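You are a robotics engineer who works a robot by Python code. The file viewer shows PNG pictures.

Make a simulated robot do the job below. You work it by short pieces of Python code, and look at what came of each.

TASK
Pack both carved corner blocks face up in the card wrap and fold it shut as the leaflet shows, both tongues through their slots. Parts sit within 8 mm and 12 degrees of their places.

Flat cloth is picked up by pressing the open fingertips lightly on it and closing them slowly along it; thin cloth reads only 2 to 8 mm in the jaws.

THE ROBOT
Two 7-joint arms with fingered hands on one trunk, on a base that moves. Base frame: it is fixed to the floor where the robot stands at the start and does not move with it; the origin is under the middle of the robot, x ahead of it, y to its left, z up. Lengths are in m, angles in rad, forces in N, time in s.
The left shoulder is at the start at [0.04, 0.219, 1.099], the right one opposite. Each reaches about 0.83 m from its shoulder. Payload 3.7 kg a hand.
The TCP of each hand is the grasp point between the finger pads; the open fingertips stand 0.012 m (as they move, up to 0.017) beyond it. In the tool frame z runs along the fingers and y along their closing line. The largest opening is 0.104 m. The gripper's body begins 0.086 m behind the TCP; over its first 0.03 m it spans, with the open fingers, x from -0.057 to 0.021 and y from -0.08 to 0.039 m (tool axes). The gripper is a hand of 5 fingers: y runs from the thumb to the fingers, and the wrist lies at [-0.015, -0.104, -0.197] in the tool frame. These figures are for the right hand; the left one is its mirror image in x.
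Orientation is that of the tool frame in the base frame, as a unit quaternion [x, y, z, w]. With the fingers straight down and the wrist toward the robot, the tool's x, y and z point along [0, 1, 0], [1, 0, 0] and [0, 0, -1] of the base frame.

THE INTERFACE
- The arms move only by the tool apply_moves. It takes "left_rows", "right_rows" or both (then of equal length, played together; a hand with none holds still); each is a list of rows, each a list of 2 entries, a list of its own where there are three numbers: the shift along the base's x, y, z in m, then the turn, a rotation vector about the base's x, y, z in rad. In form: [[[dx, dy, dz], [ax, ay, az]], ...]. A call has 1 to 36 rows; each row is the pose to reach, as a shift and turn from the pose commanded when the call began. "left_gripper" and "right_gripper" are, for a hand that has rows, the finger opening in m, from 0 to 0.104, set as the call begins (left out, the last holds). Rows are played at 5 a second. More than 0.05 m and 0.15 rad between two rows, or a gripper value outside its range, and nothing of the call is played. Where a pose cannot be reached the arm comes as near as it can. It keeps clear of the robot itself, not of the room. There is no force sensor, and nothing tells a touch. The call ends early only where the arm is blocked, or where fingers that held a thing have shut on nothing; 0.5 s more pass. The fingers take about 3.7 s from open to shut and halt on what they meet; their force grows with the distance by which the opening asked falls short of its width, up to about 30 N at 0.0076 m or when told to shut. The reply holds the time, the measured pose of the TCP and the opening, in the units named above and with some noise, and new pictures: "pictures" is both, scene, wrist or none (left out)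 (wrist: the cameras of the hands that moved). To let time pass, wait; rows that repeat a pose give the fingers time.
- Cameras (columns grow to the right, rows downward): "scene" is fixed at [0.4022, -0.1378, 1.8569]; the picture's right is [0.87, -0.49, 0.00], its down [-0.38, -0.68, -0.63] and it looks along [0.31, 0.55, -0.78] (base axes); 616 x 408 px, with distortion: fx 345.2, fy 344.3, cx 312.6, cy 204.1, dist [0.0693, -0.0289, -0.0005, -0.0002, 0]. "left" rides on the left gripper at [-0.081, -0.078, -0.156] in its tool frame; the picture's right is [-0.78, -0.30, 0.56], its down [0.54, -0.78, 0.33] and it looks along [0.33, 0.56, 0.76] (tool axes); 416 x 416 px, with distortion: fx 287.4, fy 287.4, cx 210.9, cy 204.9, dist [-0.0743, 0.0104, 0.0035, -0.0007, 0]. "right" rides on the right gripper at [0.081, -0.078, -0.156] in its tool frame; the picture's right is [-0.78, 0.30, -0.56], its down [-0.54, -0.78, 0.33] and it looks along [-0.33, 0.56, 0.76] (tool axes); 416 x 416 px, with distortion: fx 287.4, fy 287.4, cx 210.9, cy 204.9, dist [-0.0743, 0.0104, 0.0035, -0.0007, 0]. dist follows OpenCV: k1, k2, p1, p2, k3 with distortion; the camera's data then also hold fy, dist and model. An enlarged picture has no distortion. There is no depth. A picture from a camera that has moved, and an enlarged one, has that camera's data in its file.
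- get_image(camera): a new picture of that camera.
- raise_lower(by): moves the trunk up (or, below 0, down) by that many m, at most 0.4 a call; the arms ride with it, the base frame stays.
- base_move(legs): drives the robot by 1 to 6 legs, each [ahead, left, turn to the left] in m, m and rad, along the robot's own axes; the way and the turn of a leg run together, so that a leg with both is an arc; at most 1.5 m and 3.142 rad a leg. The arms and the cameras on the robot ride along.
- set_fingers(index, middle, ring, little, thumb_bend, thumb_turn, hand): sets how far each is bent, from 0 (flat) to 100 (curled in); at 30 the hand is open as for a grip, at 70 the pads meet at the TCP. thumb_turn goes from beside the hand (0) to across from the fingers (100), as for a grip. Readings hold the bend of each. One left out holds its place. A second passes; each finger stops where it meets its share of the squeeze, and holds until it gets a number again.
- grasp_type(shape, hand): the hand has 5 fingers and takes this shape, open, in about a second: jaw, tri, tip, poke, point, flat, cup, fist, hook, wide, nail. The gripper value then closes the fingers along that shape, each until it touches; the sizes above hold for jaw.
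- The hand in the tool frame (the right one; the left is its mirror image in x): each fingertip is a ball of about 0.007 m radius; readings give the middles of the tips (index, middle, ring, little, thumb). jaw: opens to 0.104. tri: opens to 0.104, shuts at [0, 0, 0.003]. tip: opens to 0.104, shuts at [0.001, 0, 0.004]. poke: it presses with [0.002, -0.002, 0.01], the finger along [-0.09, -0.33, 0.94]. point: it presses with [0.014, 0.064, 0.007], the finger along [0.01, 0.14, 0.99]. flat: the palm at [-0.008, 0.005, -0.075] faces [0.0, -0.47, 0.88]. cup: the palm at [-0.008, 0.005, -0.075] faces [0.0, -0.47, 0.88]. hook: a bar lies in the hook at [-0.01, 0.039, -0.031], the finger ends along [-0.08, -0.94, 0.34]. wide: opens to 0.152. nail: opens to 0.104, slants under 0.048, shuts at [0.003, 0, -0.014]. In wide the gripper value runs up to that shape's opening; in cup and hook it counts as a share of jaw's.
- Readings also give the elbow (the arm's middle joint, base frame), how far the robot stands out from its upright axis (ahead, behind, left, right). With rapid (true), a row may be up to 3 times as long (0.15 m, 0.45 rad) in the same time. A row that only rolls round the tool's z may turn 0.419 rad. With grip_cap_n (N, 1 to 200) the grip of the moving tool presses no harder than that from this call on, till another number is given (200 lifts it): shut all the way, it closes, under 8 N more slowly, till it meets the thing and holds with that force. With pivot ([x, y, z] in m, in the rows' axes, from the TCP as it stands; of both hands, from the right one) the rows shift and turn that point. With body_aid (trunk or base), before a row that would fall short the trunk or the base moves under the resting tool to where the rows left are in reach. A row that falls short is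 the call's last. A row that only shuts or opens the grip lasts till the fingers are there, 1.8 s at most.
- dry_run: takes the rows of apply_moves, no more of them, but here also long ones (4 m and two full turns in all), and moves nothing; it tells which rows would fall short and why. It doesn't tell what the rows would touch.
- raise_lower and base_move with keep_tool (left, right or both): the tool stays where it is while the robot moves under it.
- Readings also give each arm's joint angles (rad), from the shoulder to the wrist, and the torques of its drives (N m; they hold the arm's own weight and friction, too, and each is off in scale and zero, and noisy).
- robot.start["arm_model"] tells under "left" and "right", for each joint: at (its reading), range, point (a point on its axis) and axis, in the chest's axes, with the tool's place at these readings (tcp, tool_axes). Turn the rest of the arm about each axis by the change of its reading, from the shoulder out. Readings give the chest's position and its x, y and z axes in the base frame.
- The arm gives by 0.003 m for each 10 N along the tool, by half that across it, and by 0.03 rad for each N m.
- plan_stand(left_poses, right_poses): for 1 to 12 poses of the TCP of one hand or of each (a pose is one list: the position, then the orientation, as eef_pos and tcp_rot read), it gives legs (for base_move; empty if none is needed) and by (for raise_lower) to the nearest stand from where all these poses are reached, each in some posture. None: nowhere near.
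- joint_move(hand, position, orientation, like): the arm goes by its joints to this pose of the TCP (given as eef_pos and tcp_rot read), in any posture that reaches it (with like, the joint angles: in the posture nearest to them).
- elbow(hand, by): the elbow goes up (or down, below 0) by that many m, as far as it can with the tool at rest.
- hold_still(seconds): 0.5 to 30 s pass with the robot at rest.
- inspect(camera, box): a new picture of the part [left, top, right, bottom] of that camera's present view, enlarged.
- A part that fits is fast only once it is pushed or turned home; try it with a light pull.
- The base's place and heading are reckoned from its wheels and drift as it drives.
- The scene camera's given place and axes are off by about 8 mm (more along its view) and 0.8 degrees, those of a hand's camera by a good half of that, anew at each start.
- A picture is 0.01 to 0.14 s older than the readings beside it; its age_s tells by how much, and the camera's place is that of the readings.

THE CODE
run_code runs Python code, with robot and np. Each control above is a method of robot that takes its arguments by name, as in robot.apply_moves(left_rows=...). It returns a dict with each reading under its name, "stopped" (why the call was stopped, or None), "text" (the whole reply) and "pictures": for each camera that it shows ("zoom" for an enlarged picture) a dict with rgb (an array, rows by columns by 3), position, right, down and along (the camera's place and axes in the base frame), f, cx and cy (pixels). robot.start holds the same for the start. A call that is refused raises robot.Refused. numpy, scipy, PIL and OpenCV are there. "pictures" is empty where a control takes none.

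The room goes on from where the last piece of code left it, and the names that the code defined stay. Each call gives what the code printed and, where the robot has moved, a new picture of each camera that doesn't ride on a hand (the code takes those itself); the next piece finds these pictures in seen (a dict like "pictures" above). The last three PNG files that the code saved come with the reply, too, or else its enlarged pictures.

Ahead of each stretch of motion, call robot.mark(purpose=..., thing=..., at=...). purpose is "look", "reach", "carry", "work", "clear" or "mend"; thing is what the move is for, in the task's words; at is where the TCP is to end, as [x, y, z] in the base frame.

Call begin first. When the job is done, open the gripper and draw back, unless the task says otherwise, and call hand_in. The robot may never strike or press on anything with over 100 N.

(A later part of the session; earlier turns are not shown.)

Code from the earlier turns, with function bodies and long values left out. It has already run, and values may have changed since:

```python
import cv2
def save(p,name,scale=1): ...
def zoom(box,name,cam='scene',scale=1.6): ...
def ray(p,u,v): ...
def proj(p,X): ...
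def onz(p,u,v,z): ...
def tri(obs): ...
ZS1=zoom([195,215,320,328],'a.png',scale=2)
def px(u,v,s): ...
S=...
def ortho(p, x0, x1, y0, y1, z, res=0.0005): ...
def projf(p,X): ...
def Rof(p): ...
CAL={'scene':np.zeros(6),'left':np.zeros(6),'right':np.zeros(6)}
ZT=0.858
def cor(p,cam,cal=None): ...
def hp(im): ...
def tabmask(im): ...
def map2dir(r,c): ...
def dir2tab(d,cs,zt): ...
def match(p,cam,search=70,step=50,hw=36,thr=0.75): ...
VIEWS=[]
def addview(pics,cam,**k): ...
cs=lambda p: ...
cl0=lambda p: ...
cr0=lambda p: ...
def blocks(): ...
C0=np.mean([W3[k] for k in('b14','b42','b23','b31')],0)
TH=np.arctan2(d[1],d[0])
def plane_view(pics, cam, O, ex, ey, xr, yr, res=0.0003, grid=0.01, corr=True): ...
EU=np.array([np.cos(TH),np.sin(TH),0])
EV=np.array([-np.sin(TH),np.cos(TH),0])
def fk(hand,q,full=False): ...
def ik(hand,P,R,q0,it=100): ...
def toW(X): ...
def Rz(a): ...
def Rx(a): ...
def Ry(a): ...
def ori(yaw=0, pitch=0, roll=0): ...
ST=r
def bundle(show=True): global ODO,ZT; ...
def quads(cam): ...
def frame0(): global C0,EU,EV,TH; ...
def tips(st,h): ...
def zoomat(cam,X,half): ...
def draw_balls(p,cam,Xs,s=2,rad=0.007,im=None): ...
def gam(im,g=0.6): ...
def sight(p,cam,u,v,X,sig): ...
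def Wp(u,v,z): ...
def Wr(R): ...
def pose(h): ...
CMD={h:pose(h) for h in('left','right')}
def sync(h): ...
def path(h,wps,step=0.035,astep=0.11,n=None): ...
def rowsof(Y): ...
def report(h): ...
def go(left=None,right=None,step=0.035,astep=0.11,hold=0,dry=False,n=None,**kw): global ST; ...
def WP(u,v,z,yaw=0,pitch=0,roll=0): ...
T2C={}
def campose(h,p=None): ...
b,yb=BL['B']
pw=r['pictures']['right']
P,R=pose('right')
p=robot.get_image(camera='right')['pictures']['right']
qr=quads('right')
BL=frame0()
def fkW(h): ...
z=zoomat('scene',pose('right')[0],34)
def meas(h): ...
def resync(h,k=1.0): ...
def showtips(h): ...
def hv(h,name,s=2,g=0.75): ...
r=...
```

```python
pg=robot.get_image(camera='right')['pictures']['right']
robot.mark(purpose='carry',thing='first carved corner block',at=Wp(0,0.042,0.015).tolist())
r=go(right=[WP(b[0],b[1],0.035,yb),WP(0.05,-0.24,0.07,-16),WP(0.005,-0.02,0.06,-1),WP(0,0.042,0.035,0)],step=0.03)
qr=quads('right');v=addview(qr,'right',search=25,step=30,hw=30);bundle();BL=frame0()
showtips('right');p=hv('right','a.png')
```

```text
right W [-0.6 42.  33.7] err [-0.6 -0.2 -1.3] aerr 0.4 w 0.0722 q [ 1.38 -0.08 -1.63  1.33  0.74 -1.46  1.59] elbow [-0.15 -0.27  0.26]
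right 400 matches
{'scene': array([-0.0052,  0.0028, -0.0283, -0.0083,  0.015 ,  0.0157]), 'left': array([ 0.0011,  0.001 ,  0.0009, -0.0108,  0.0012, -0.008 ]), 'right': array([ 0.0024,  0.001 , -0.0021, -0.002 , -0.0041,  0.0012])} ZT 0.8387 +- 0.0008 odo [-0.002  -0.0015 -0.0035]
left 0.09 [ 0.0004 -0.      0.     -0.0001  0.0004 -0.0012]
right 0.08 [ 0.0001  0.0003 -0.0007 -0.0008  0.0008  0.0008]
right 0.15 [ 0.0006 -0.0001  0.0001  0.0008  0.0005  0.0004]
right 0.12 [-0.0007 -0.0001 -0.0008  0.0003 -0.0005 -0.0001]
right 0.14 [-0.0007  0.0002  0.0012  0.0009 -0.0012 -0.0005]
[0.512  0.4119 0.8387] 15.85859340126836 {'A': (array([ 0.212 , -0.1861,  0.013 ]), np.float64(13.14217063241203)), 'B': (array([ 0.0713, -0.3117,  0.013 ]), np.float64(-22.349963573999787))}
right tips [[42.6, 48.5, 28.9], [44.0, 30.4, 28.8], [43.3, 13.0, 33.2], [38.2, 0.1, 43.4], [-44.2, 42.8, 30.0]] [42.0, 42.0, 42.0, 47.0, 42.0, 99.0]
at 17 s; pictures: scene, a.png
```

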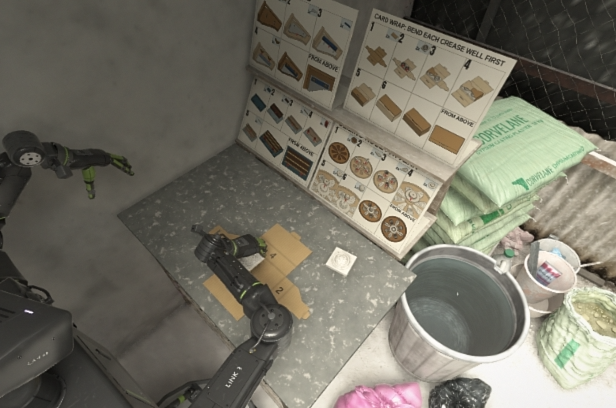

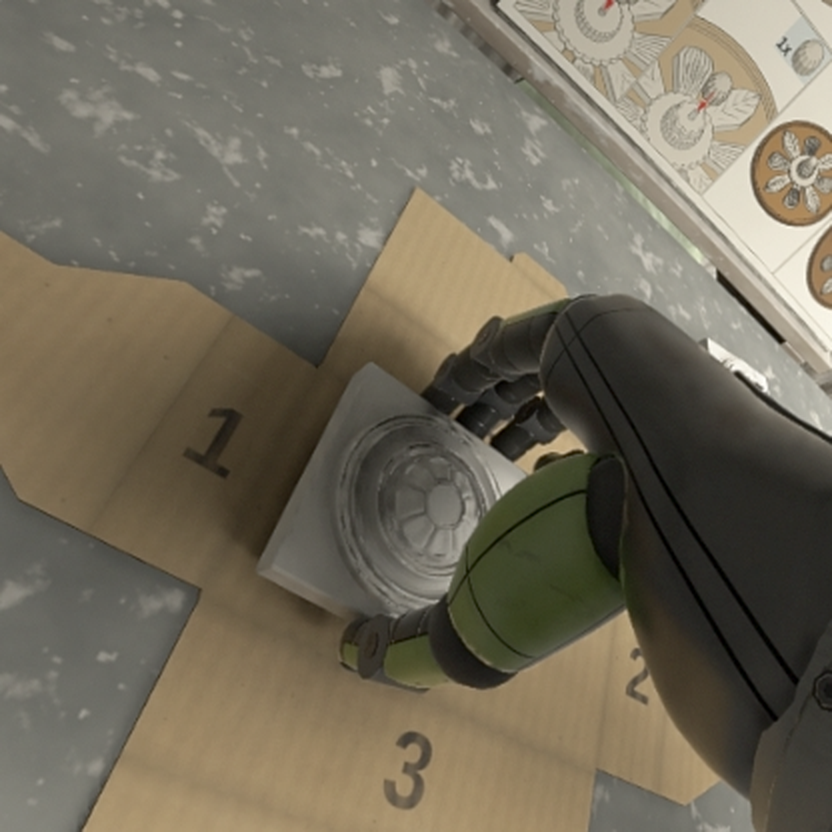

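```python
def cv_(p,h): # corrected with the last registered view of that hand
    v=[v for v in VIEWS if v['cam']==h][-1]; return cor(p,h,CAL[h]+v['e'])
zt_=meas('right')[2]+0.001
Q=[toW(onz(cv_(p,'right'),*px(u,v,2),zt_)) for u,v in((371,362),(269,568))]; print(Q)
print([toW(onz(cv_(p,'right'),*px(u,v,2),ZT+.002)) for u,v in((317,367),(200,588))])
du=-(Q[0][0]+Q[1][0])/2; dv=0.0808-(Q[0][1]+Q[1][1])/2; print(du,dv)
if abs(du)<0.005 and abs(dv)<0.005:
    resync('right',0.7)
    r=go(right=[WP(du-0.0005,0.042+dv,0.0135,0)],step=0.01)
    print(toW(meas('right')))
    if toW(meas('right'))[2]<0.0165:
        robot.mark(purpose='clear',thing='first carved corner block',at=Wp(0,0.04,0.06).tolist())
        r=go(right=[CMD['right']],right_gripper=0.095)
        a,ya=BL['A']
        robot.mark(purpose='reach',thing='second carved corner block',at=Wp(a[0],a[1],0.012).tolist())
        r=go(right=[WP(du,0.042+dv,0.045,0),WP(0.03,0.01,0.08,2),WP(a[0]-0.02,a[1]+0.02,0.08,ya-1),WP(a[0],a[1],0.048,ya)])
        qr=quads('right');v=addview(qr,'right',search=25,step=40,hw=30);bundle();BL=frame0()
        showtips('right');p=hv('right','a.png')
```

```text
[array([0.0388, 0.0798, 0.0337]), array([-0.039 ,  0.0815,  0.0337])]
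[array([0.0459, 0.0901, 0.002 ]), array([-0.0457,  0.0903,  0.002 ])]
7.629583526640171e-05 0.00011976285658611696
right W [ 1.6 43.4 14.8] err [1.6 1.7 1.3] aerr 0.7 w 0.0718 q [ 1.31 -0.08 -1.59  1.31  0.66 -1.46  1.56] elbow [-0.15 -0.27  0.24]
[0.0008 0.0433 0.0146]
right W [ 1.3 43.7 14.5] err [1.3 2.  1. ] aerr 0.7 w 0.0944 q [ 1.31 -0.08 -1.59  1.31  0.66 -1.46  1.56] elbow [-0.15 -0.26  0.24]
right W [ 212.5 -187.    49.5] err [ 0.7 -0.7  1.5] aerr 0.2 w 0.0926 q [ 1.37  0.28 -1.38  0.81  1.06 -0.94  0.48] elbow [-0.14 -0.38  0.26]
right 101 matches
{'scene': array([-0.0053,  0.003 , -0.0284, -0.0082,  0.0151,  0.0158]), 'left': array([ 0.0011,  0.001 ,  0.0009, -0.0108,  0.0012, -0.0079]), 'right': array([ 0.0024,  0.0011, -0.0021, -0.0016, -0.0045,  0.0017])} ZT 0.8388 +- 0.0008 odo [-0.002  -0.0015 -0.0036]
right 0.08 [ 0.0001  0.0003 -0.0008 -0.0012  0.0011  0.0005]
right 0.15 [ 0.0007 -0.0001  0.0001  0.0005  0.0007  0.0001]
right 0.11 [-0.0006 -0.0001 -0.0009 -0.0001 -0.0003 -0.0005]
right 0.14 [-0.0007  0.0001  0.0011  0.0005 -0.0008 -0.0009]
right 0.17 [-0.0002 -0.0001  0.0003  0.0017 -0.0012  0.0016]
[0.5119 0.4117 0.8388] 15.849613705969558 {'A': (array([ 0.212 , -0.1861,  0.013 ]), np.float64(13.141163924633087)), 'B': (array([ 0.0712, -0.3116,  0.013 ]), np.float64(-22.351066313924807))}
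right tips [[265.3, -168.0, 46.0], [267.8, -185.3, 44.3], [273.5, -201.8, 47.3], [274.5, -215.7, 66.6], [157.6, -199.2, 46.3]] [34.0, 34.0, 33.0, 34.0, 35.0, 98.0]
at 23 s; pictures: scene, a.png
```

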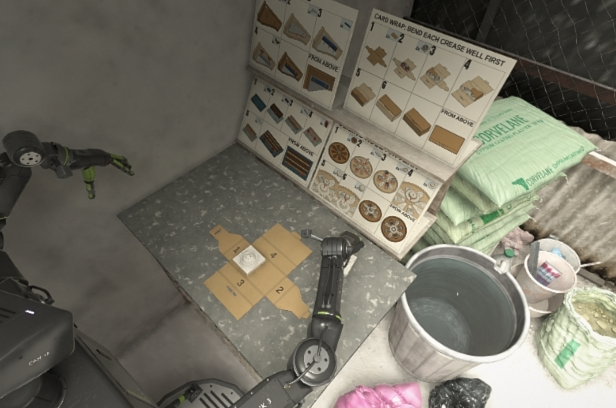

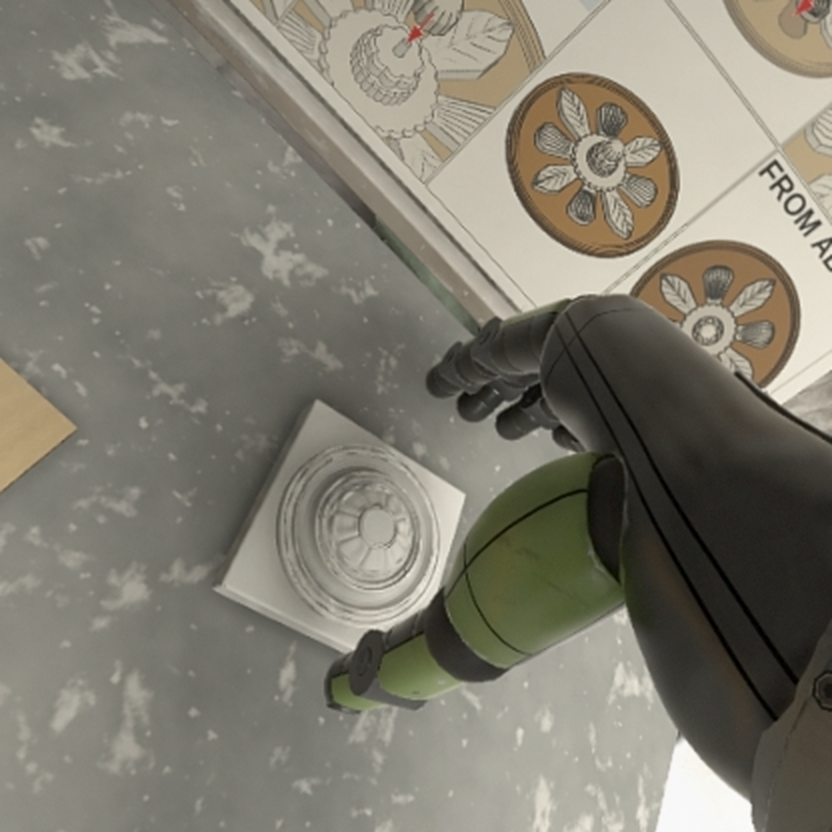

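```python
z=zoomat('scene',Wp(0,0,0.01),36)
save(plane_view([z],'scene',Wp(0,0,0.015),-EV,EU,(-0.12,0.12),(-0.07,0.07),0.0002),'b.png')
print({k:(toW(onz(cs(ZS1),*px(*S[k],2),ZT+0.002))*1000).round(1).tolist() for k in S})
resync('right',0.7)
a,ya=BL['A']
r=go(right=[WP(a[0],a[1],0.0118,ya)],step=0.015)
print(toW(meas('right')))
if toW(meas('right'))[2]<0.014:
    r=go(right=[CMD['right']],hold=1,right_gripper=0.066,grip_cap_n=14)
showtips('right');p=hv('right','a.png')
```

```text
{'f4_far_left': [174.1, 89.1, 2.0], 'f4_far_right': [174.0, -88.0, 2.0], 'b14': [46.7, 89.5, 2.0], 'b42': [46.3, -89.2, 2.0], 'b23': [-46.6, -89.7, 2.0], 'b31': [-46.3, 89.4, 2.0], 'f3_left': [-152.4, 88.6, 2.0], 'f3_right': [-152.3, -87.8, 2.0], 'f2_sh_far': [44.5, -151.7, 2.0], 'f2_nk_far': [23.3, -184.8, 2.0], 'f2_end_far': [22.4, -219.4, 2.0], 'f2_end_near': [-22.5, -219.8, 2.0], 'f2_nk_near': [-23.2, -185.0, 2.0], 'f2_sh_near': [-45.0, -150.5, 2.0], 'f1_sh_far': [45.8, 147.1, 2.0], 'f1_nk_far': [23.4, 182.8, 2.0], 'f1_sh_near': [-45.3, 147.4, 2.0], 'f1_nk_near': [-23.1, 182.3, 2.0]}
right W [ 211.9 -185.3   12.3] err [-0.3  0.8  0.5] aerr 0.4 w 0.0921 q [ 1.33  0.26 -1.44  0.77  1.07 -0.86  0.49] elbow [-0.14 -0.37  0.25]
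[ 0.2119 -0.1848  0.0121]
right W [ 211.9 -185.5   12.5] err [-0.3  0.6  0.7] aerr 0.2 w 0.0787 q [ 1.33  0.26 -1.43  0.77  1.07 -0.86  0.49] elbow [-0.14 -0.37  0.25]
right tips [[252.7, -169.4, 8.7], [259.0, -185.8, 7.8], [261.9, -202.1, 11.9], [262.2, -217.5, 24.8], [168.9, -195.9, 8.5]] [41.0, 41.0, 41.0, 45.0, 40.0, 99.0]
at 25 s; pictures: scene, b.png, a.png
```

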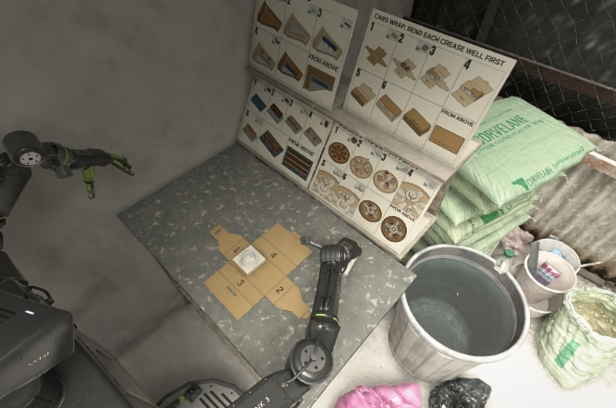

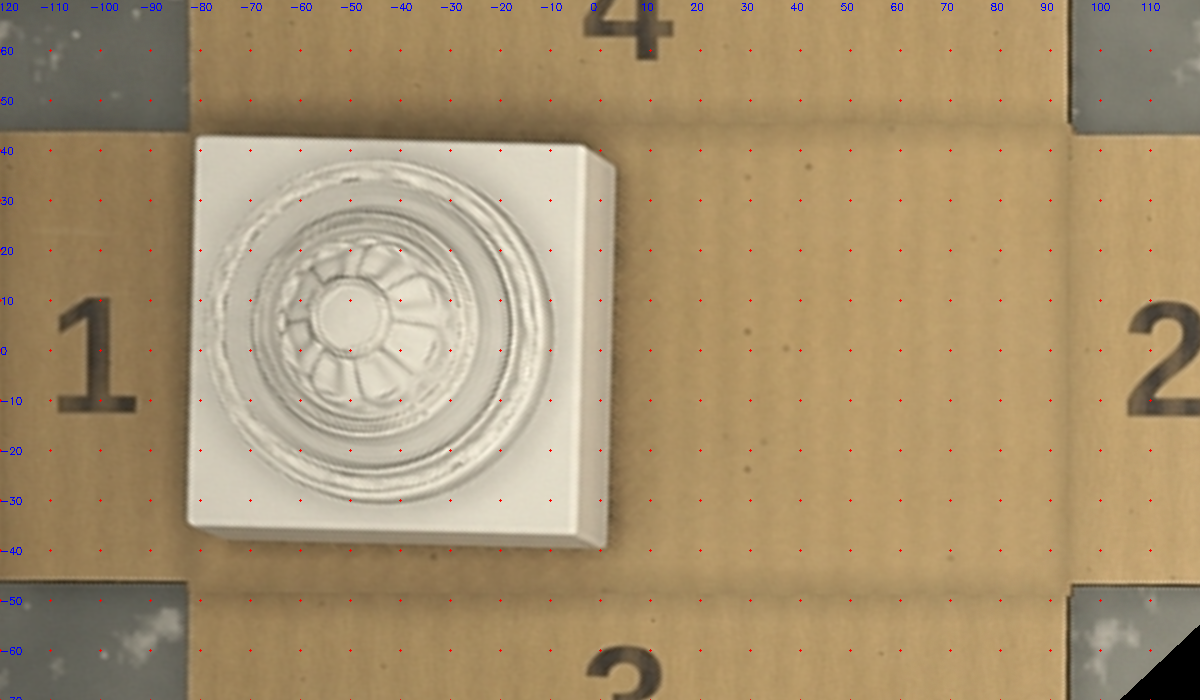

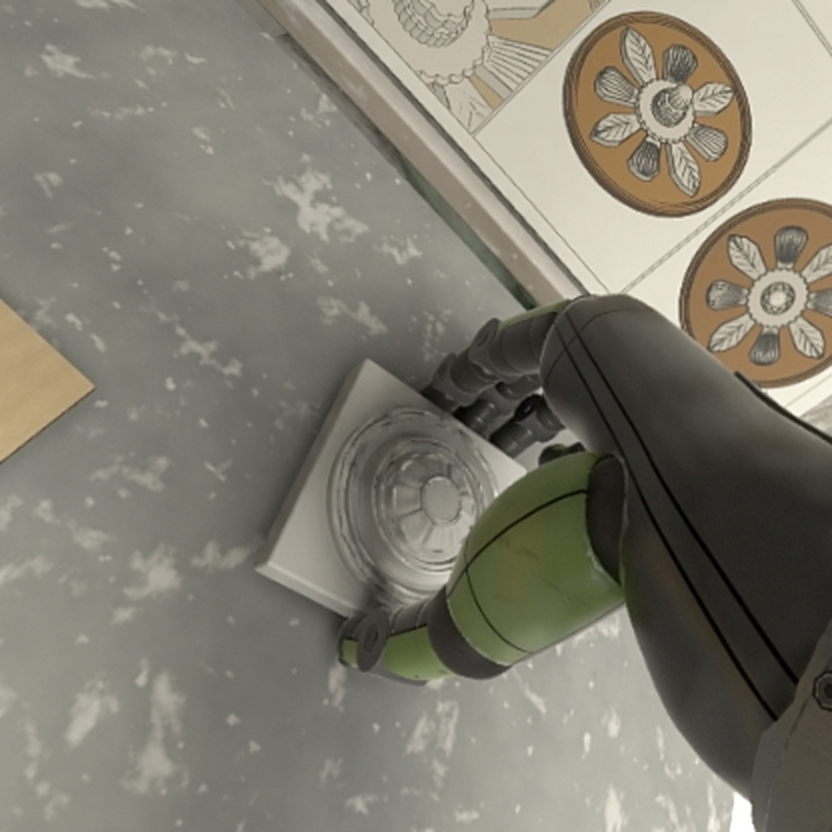

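```python
robot.mark(purpose='carry',thing='second carved corner block',at=Wp(0,-0.042,0.014).tolist())
r=go(right=[WP(a[0],a[1],0.03,ya),WP(0.17,-0.16,0.06,10),WP(0.03,-0.06,0.055,2),WP(0.002,-0.043,0.034,1)],step=0.025)
qr=quads('right');v=addview(qr,'right',search=25,step=40,hw=30);bundle(False);BL=frame0()
showtips('right');p=hv('right','a.png'); print(toW(meas('right')))
```

```text
right W [  4.5 -42.7  36.9] err [2.3 1.  2.9] aerr 0.6 w 0.0763 q [ 1.33  0.2  -1.55  1.62  0.68 -1.5   1.52] elbow [-0.14 -0.35  0.24]
right 163 matches
[0.5119 0.4117 0.839 ] 15.846905667775172 {'A': (array([ 0.2119, -0.1861,  0.013 ]), np.float64(13.140648111129384)), 'B': (array([ 0.0712, -0.3116,  0.013 ]), np.float64(-22.351394463323125))}
right tips [[47.8, -35.4, 33.1], [50.5, -52.7, 32.1], [50.1, -70.0, 36.9], [48.6, -85.0, 48.8], [-39.7, -44.0, 32.6]] [41.0, 41.0, 41.0, 44.0, 41.0, 99.0]
[ 0.0042 -0.0424  0.036 ]
at 29 s; pictures: scene, a.png
```

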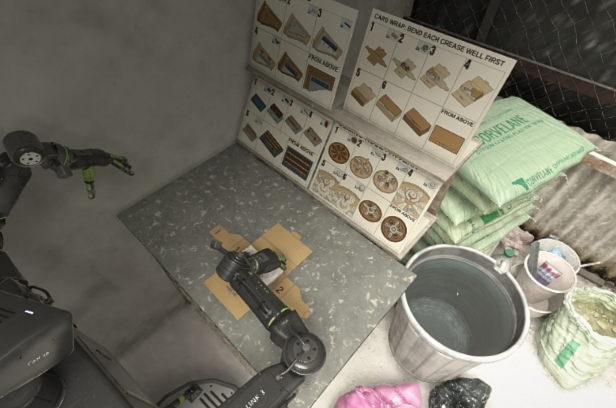

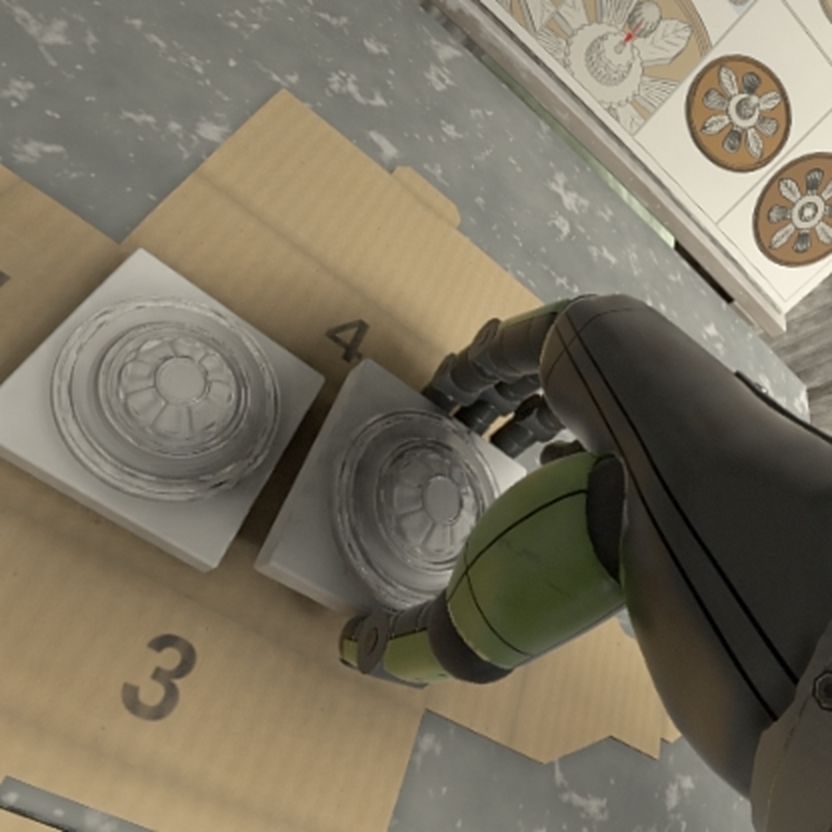

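```python
m=meas('right');zt_=m[2]+0.001;mw=toW(m)
Q=[toW(onz(cv_(p,'right'),*px(u,v,2),zt_)) for u,v in((366,358),(266,566))]; print(Q)
K=[toW(onz(cv_(p,'right'),*px(u,v,2),ZT+.002)) for u,v in((120,244),(427,710),(284,87),(659,757))];print(K)
print([toW(onz(cv_(p,'right'),*px(u,v,2),ZT+.015)) for u,v in((139,247),(325,379),(215,566))])
cu,cv=(K[0][:2]+K[1][:2])/2
du=cu-(Q[0][0]+Q[1][0])/2; dv=cv-0.003-(Q[0][1]+Q[1][1])/2; print(cu,cv,du,dv)
if abs(du)<0.006 and abs(dv)<0.006:
    resync('right',0.8)
    r=go(right=[WP(mw[0]+du,mw[1]+dv,0.014,0.7)],step=0.01)
    print(toW(meas('right')))
    if toW(meas('right'))[2]<0.0165:
        robot.mark(purpose='clear',thing='second carved corner block',at=Wp(0,-0.042,0.06).tolist())
        r=go(right=[CMD['right']],right_gripper=0.092)
p=hv('right','a.png')
```

```text
[array([ 0.0435, -0.0025,  0.037 ]), array([-0.0349, -0.004 ,  0.037 ])]
[array([0.0483, 0.0893, 0.002 ]), array([-0.0442, -0.0898,  0.002 ]), array([0.1781, 0.089 , 0.002 ]), array([-0.0205, -0.2203,  0.002 ])]
[array([0.0431, 0.0806, 0.015 ]), array([0.0411, 0.0025, 0.015 ]), array([-0.0363,  0.0046,  0.015 ])]
0.0020206461943894603 -0.00024105708898886774 -0.002275795629178335 5.3682396014227696e-05
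right W [  2.6 -41.9  14.5] err [0.5 0.6 0.5] aerr 0.6 w 0.076 q [ 1.29  0.2  -1.57  1.6   0.65 -1.48  1.54] elbow [-0.14 -0.35  0.24]
[ 0.0028 -0.0418  0.0145]
right W [  1.9 -42.6  14.7] err [ 0.  -0.3  0.7] aerr 0.5 w 0.0936 q [ 1.29  0.2  -1.57  1.6   0.64 -1.48  1.54] elbow [-0.14 -0.35  0.23]
at 31 s; pictures: scene, a.png
```

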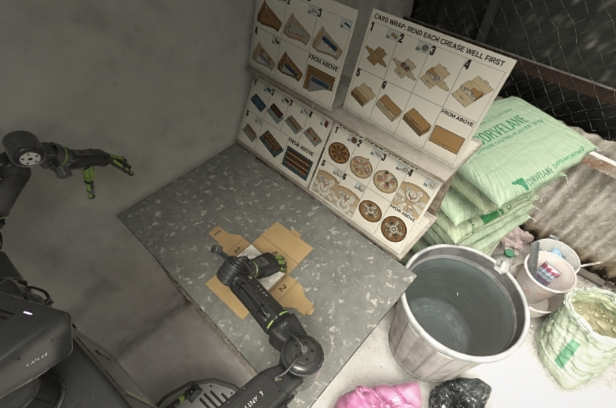

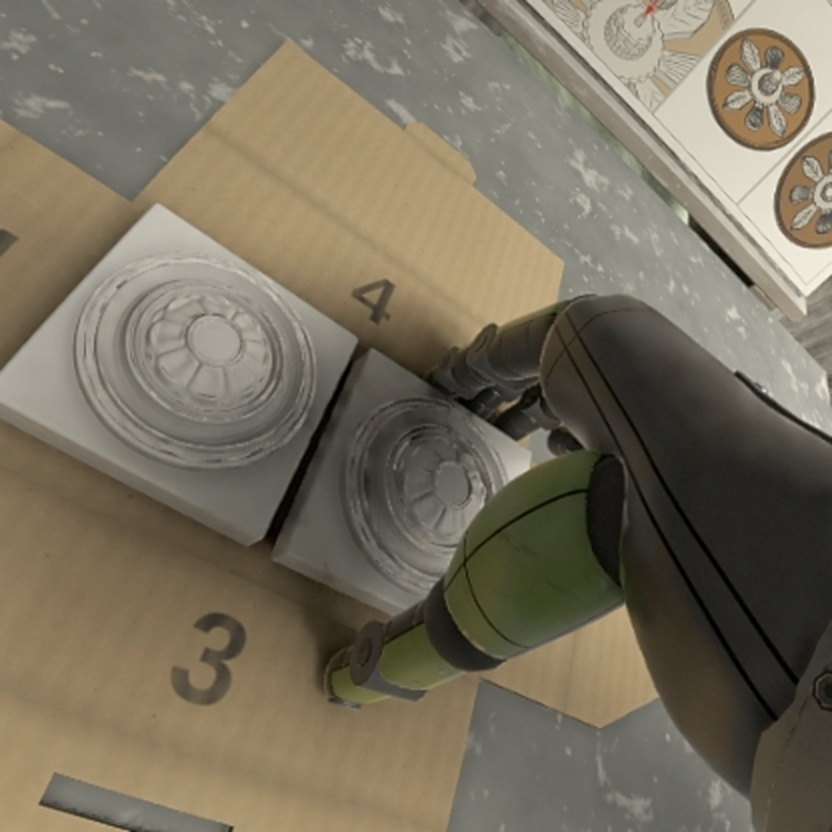

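```python
resync('left');
mw=toW(meas('right'))
wr=[WP(mw[0],mw[1],0.05,0.7),WP(0.005,-0.10,0.085,0),WP(0.008,-0.225,0.07,0)]
wl=[WP(-0.07,0.27,0.2,2),WP(0.008,0.215,0.06,0)]
robot.mark(purpose='reach',thing='flap 1 of the card wrap',at=Wp(0.008,0.215,0.06).tolist())
r=go(right=wr,left=wl,step=0.03)
ql=quads('left');addview(ql,'left',search=25,step=40,hw=30)
qr=quads('right');addview(qr,'right',search=25,step=40,hw=30);bundle();BL=frame0()
ST=robot.grasp_type(shape='nail',hand='left'); print(ST['text'])
r=go(left=[CMD['left']],left_gripper=0.054); print(ST['left_fingertips'],ST['left_bend'])
p=hv('left','a.png')
z=zoomat('scene',pose('left')[0]+[0,0,0.03],34); save(gam(draw_balls(z,'scene',tips(ST,'left'),2)),'b.png')
```

```text
left W [  6.8 213.3  62.9] err [-0.7 -1.9  2.9] aerr 0.2 w 0.1036 q [-1.02  2.29  0.58  1.8   1.13 -0.54  1.14] elbow [-0.32  0.35  0.42]
right W [   7.3 -223.6   71.6] err [-1.1  1.2  1.6] aerr 0.4 w 0.0922 q [ 1.34  0.76 -1.46  2.    0.77 -1.43  1.36] elbow [-0.19 -0.52  0.27]
left 203 matches
right 172 matches
{'scene': array([-0.0051,  0.0033, -0.0286, -0.0081,  0.0153,  0.0159]), 'left': array([ 0.0012,  0.0011,  0.0006, -0.0107,  0.0005, -0.0081]), 'right': array([ 0.0025,  0.0012, -0.0018, -0.0014, -0.0046,  0.002 ])} ZT 0.8385 +- 0.0007 odo [-0.0019 -0.0015 -0.004 ]
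right 0.14 [-0.0007  0.0001  0.0012  0.0002 -0.0007 -0.001 ]
right 0.16 [-0.     -0.0001  0.0004  0.0015 -0.001   0.0014]
right 0.08 [-0.0005  0.0001 -0.0003  0.0009 -0.0009 -0.0005]
left 0.12 [-0.0004  0.0003 -0.0007  0.0001 -0.0012 -0.0003]
right 0.12 [ 0.0001 -0.0001  0.0001  0.0003  0.0003  0.0015]
[0.5122 0.4116 0.8385] 15.841367062917103 {'A': (array([ 0.2121, -0.1862,  0.013 ]), np.float64(13.140323090511133)), 'B': (array([ 0.0713, -0.3117,  0.013 ]), np.float64(-22.35215408149552))}
t: 36.0
left_eef_pos: [0.4618, 0.6184, 0.9028]
left_tcp_rot: [0.602, 0.799, -0.001, -0.001]
left_width: 0.1036
left_shape: nail
left_bend: [31.0, 92.0, 93.0, 93.0, 30.0, 97.0]
left_fingertips: [[-0.001, 0.058, 0.004], [0.0091, -0.0026, -0.0468], [0.0245, -0.0066, -0.0525], [0.0373, -0.0088, -0.0563], [-0.0003, -0.0587, 0.0012]]
left_joint angles: [-1.014, 2.288, 0.585, 1.798, 1.133, -0.539, 1.133]
left_joint torques: [10.02, 4.19, 6.59, -1.51, -0.39, 0.33, 0.05]
left_elbow: [0.114, 0.6596, 1.2572]
right_eef_pos: [0.58, 0.1987, 0.9106]
right_tcp_rot: [0.603, 0.798, 0.003, -0.002]
right_width: 0.0922
right_shape: jaw
right_bend: [35.0, 35.0, 34.0, 38.0, 35.0, 98.0]
right_fingertips: [[0.0057, 0.0515, 0.0038], [-0.0121, 0.0522, 0.0044], [-0.0287, 0.0539, -0.0007], [-0.0412, 0.0486, -0.0154], [-0.0004, -0.0526, 0.003]]
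right_joint angles: [1.337, 0.763, -1.459, 2.0, 0.766, -1.431, 1.356]
right_joint torques: [13.51, -0.42, 7.29, 0.44, -0.85, 0.16, 0.01]
right_elbow: [0.4671, -0.1418, 1.1064]
trunk travel left (down, up): [-0.396, 0.075]
robot x, y, heading: [0.0599, 0.1536, 0.365]
stands out: [0.609, 0.346, 0.531, 0.489]
chest position: [0.06, 0.1574, 1.1576]
chest axes: [[0.9337, 0.3582, -0.0023], [-0.3582, 0.9337, -0.0005], [0.002, 0.0013, 1.0]]
left W [  8.  212.7  64.2] err [ 1.  -2.3  3.7] aerr 0.2 w 0.0545 q [-1.01  2.29  0.58  1.8   1.13 -0.54  1.13] elbow [-0.32  0.35  0.42]
[[-0.0005, 0.0288, -0.01], [0.0083, -0.0035, -0.0489], [0.0247, -0.0073, -0.0576], [0.0356, -0.0079, -0.0634], [0.0007, -0.0299, -0.0085]] [60.0, 94.0, 96.0, 97.0, 37.0, 100.0]
at 38 s; pictures: scene, a.png, b.png
```

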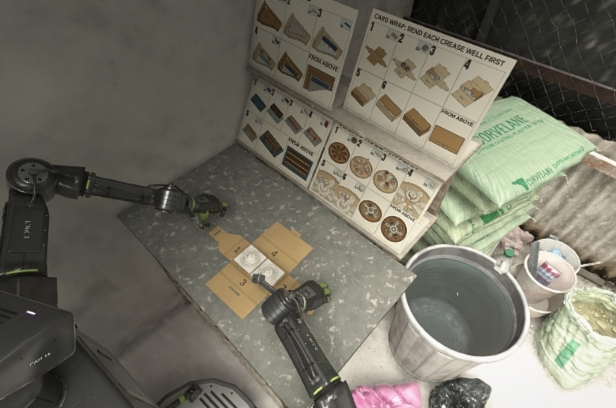

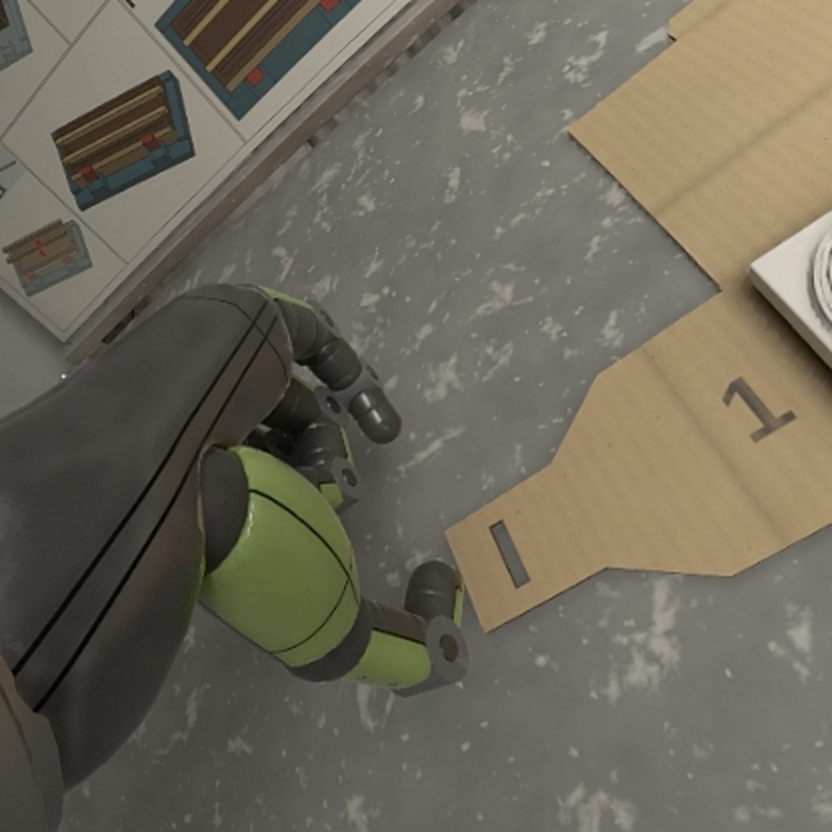

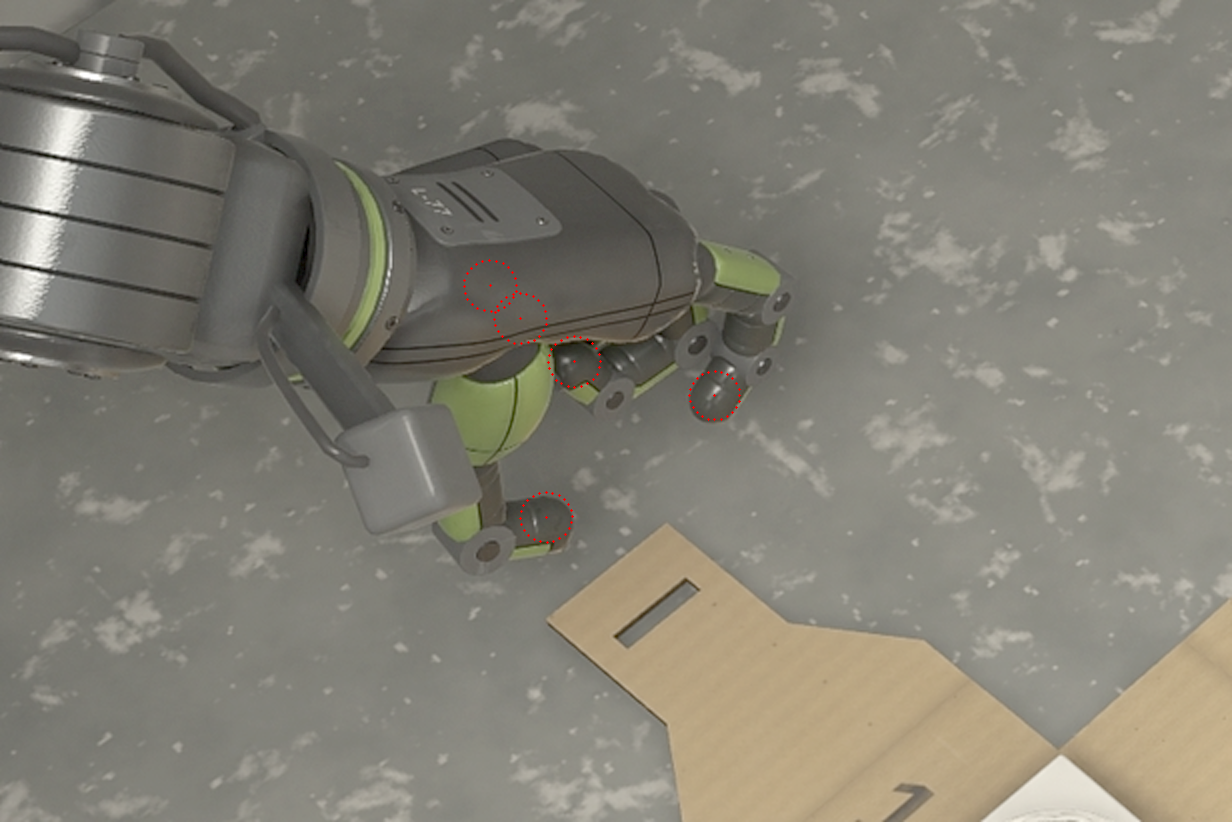

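```python
T=tips(ST,'left')
zs=zoomat('scene',T[[0,4]].mean(0),16); save(gam(zs['rgb']),'a.png',2)
zl=zoomat('left',T[[0,4]].mean(0),85); save(gam(zl['rgb']),'b.png',2.5)
z=zoomat('scene',Wp(0,0.05,0.01),55)
save(plane_view([z],'scene',Wp(0,0,0.002),-EV,EU,(-0.26,0.12),(-0.16,0.21),0.0003),'c.png')
```

```text
at 38 s; pictures: a.png, b.png, c.png
```

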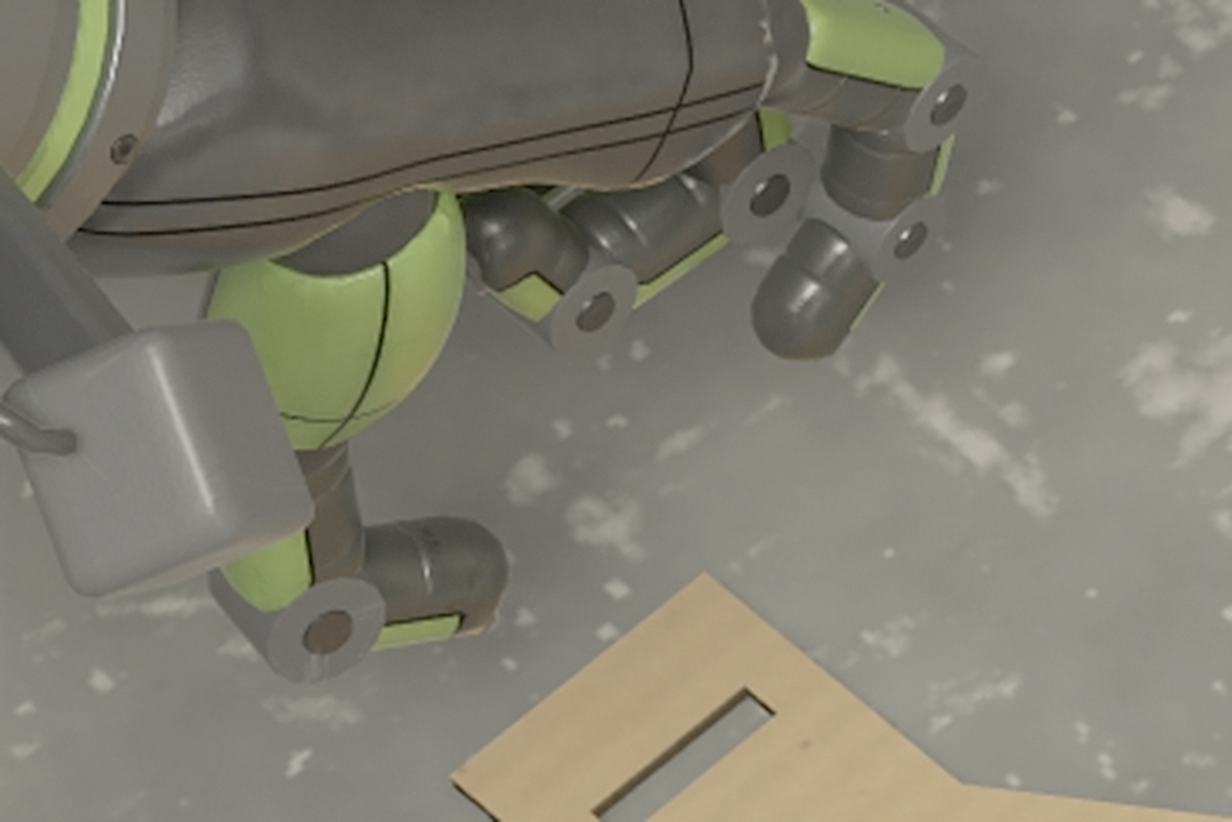

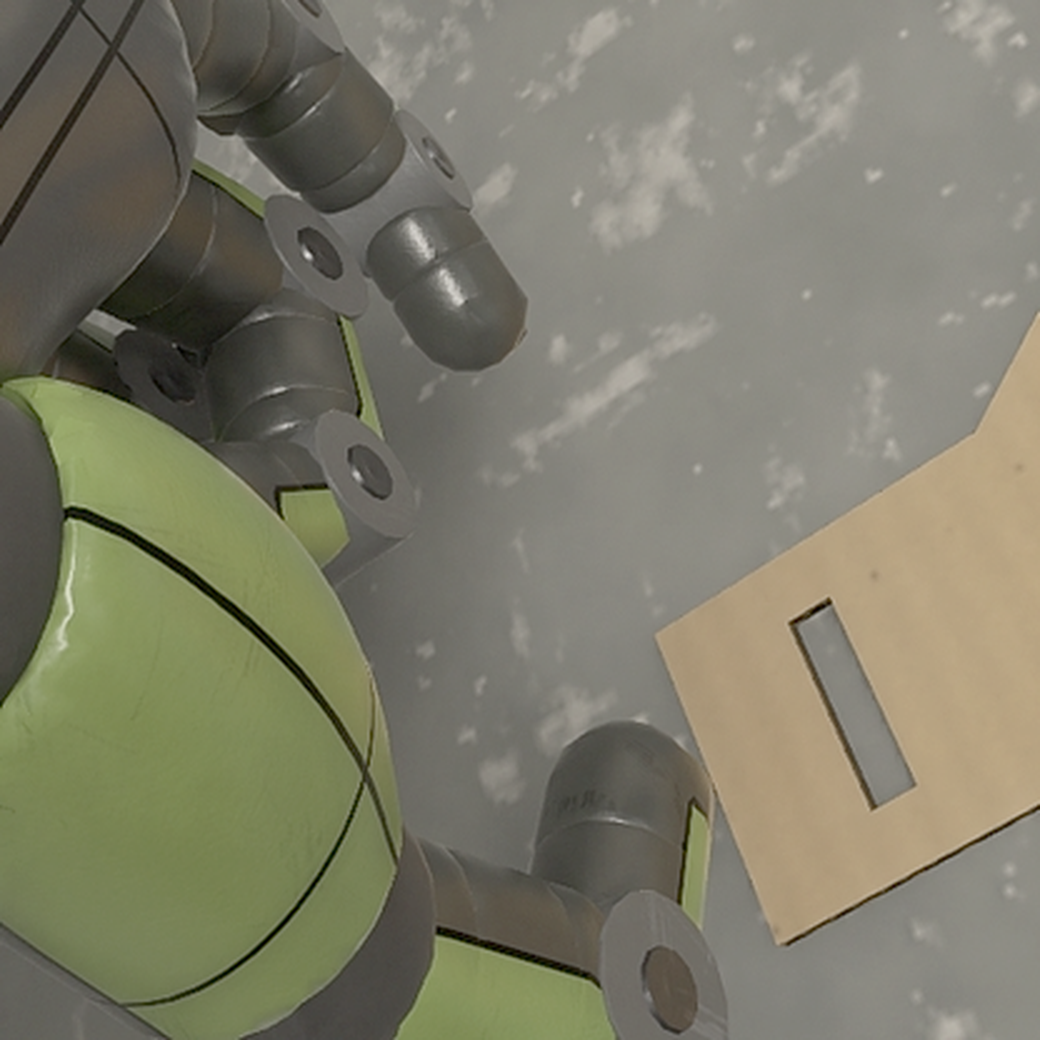

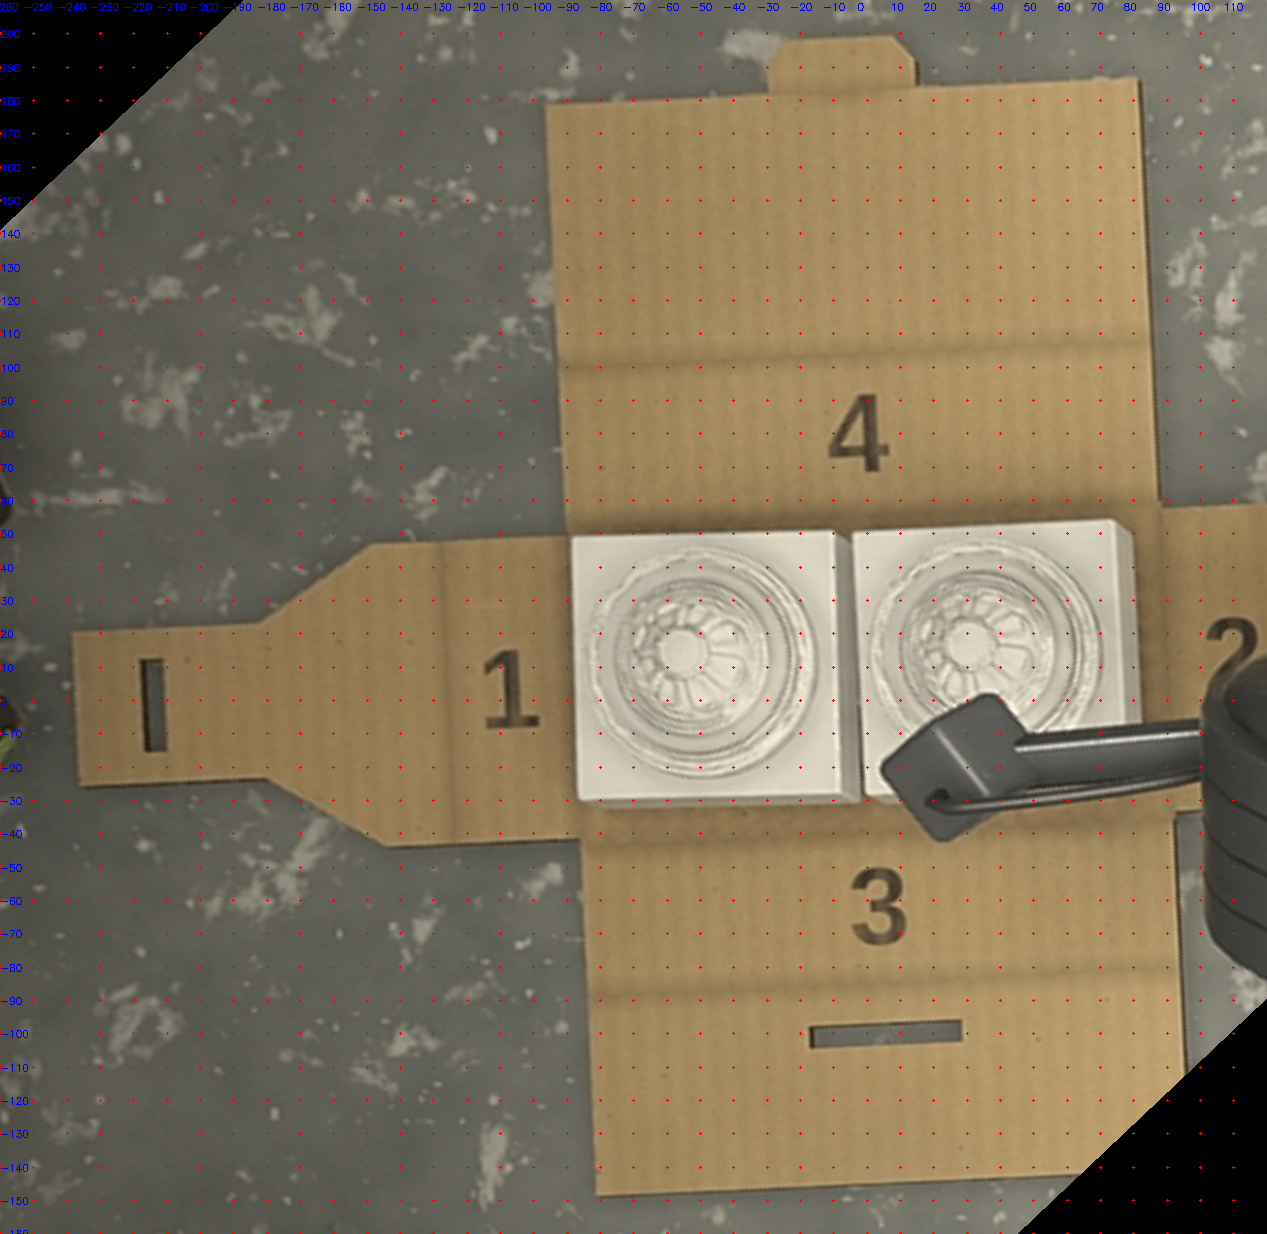

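```python
def shiftframe(du,dv,dth):
    global C0,TH,EU,EV
    C0=Wp(du,dv,0); TH=TH+np.radians(dth)
    EU=np.array([np.cos(TH),np.sin(TH),0]);EV=np.array([-np.sin(TH),np.cos(TH),0]); print('frame',C0,np.degrees(TH))
C00=C0.copy();TH0=TH
shiftframe(0.0083,-0.0012,2.55)
P,R=campose('left',zl)
def tool(X): return (R.T@(X-P)*1000).round(1)
for nm,a_,b_ in (('thumb nail',(496,626),(714,808)),('thumb ip',(328,632),(670,989)),('idx dip',(909,240),(438,155)),('thumb ball',(450,573),(630,805)),('idx ball',(804,306),(470,313)),('idx nail',(835,352),(524,335))):
    X,e=tri([(cs(zs),*px(*a_,2)),(cor(zl,'left'),*px(*b_,2.5))]); print(nm,tool(X),e)
# wrap model (mm), hinge height HZ0
FL={1:dict(d=(0,1),h=89.3,w=37.8,t=111),2:dict(d=(0,-1),h=89.3,w=40.6,t=89,g=15.7,gw=13.2),3:dict(d=(-1,0),h=47.6,w=45.5,t=59.4),4:dict(d=(1,0),h=47.6,w=48.2,t=78.2,g=16,gw=22.5)}
def fpt(k,a1,a2,seg,s,lat=0,a3=0,off=0):
    f=FL[k]; d=np.array([*f['d'],0.]); l=np.array([-d[1],d[0],0]); ez=np.array([0,0,1.])
    dr=lambda a: d*np.cos(np.radians(a))+ez*np.sin(np.radians(a))
    p=d*f['h']+ez*1.2; a=a1
    if seg>=1: p=p+dr(a)*f['w']; a=a1+a2
    if seg>=2: p=p+dr(a)*f['t']; a=a1+a2+a3
    return (p+dr(a)*s+l*lat+dr(a+90)*off)/1000
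def outline(k,a1,a2,a3=0):
    f=FL[k]; hw=45.4 if k<3 else 88.4; L=[]
    L.append([fpt(k,a1,a2,0,s,l) for s,l in((0,-hw),(f['w'],-hw),(f['w'],hw),(0,hw))])
    if k<3: pts=[(0,hw),(20.5,hw),(55,23.2),(f['t'],23.2)]
    else: pts=[(0,hw),(f['t'],hw)]
    L.append([fpt(k,a1,a2,1,s,l) for s,l in pts+[(s,-l) for s,l in pts[::-1]]])
    if k==1: L.append([fpt(k,a1,a2,1,s,l) for s,l in((84,-13.7),(91,-13.7),(91,13.7),(84,13.7))])
    if k==3: L.append([fpt(k,a1,a2,1,s,l) for s,l in((11.5,-23),(18.3,-23),(18.3,23),(11.5,23))])
    if 'g' in f:
        pts=[(0,f['gw']),(8.5,f['gw']),(f['g'],f['gw']-6)]
        L.append([fpt(k,a1,a2,2,s,l,a3) for s,l in pts+[(s,-l) for s,l in pts[::-1]]])
    return L
ANG={1:(0,0),2:(0,0,0),3:(0,0),4:(0,0,0)}
def overlay(p,cam,s=2,ks=(1,2,3,4),g=0.75):
    im=gam(cv2.resize(p['rgb'],None,fx=s,fy=s,interpolation=cv2.INTER_CUBIC),g); q=cor(p,cam)
    for k in ks:
        for pl in outline(k,*ANG[k]):
            pl=np.array([Wp(*x) for x in pl])
            for a_,b_ in zip(pl,np.roll(pl,1,0)):
                n=max(2,int(np.linalg.norm(a_-b_)/0.003))
                for u,v in (projf(q,np.linspace(a_,b_,n))+0.5)*s-0.5:
                    if abs(u)<5000 and abs(v)<5000: cv2.circle(im,(int(round(u)),int(round(v))),1,(0,0,255),-1)
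    return im
save(overlay(robot.get_image(camera='left')['pictures']['left'],'left',2.5),'a.png')
save(overlay(robot.get_image(camera='right')['pictures']['right'],'right',2.5),'b.png')
for w_ in ([WP(0,.215,.003),WP(0,.18,.09),WP(0,.09,.13),WP(0,.0,.04,0,0,-30)],[WP(0.1,0.1,0.05),WP(.19,0,.01)],[WP(-0.1,0.1,0.05),WP(-.135,0,.01)]):
    go(left=w_,dry=True)
```

```text
frame [0.5205 0.4127 0.8385] 18.3913670629171
thumb nail [  0.9 -26.   10.2] [0.0016, 0.0016]
thumb ip [ -4.8 -48.3 -19.4] [0.0004, 0.0004]
idx dip [ -6.5  45.8 -16.1] [0.0001, 0.0001]
thumb ball [  1.6 -27.9  -5.2] [0.0004, 0.0004]
idx ball [ 1.6 31.9 -6.6] [0.0005, 0.0005]
idx nail [ 2.7 34.5  7.2] [0.0003, 0.0003]
14 rows left hand would fall short: row 13, 14 (row 13: joint 1, 2 at its end (1 is at the shoulder); short by 0.017 m and 0.07 rad; another posture of the arm reaches the last pose; with body_aid the robot looks for a place from which the rows are in reach)
left fingertips at the last pose, as now bent (base frame): [[0.546, 0.425, 0.889], [0.506, 0.442, 0.918], [0.497, 0.458, 0.917], [0.492, 0.469, 0.916], [0.489, 0.407, 0.888]]
10 rows left hand would fall short: row 4, 5, 6, 7, 8, 9, 10 (row 4: joint 1, 2 at its end (1 is at the shoulder); short by 0.02 m and 0.0 rad; another posture of the arm reaches the last pose; with body_aid the robot looks for a place from which the rows are in reach)
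left fingertips at the last pose, as now bent (base frame): [[0.728, 0.481, 0.86], [0.694, 0.48, 0.899], [0.686, 0.494, 0.907], [0.681, 0.504, 0.913], [0.671, 0.462, 0.859]]
9 rows left hand would fall short: row 7, 8, 9 (row 7: joint 1, 2 at its end (1 is at the shoulder); short by 0.008 m and 0.0 rad; another posture of the arm reaches the last pose; with body_aid the robot looks for a place from which the rows are in reach)
left fingertips at the last pose, as now bent (base frame): [[0.42, 0.378, 0.86], [0.385, 0.377, 0.899], [0.377, 0.391, 0.907], [0.373, 0.401, 0.913], [0.362, 0.36, 0.859]]
at 38 s; pictures: scene, a.png, b.png
```

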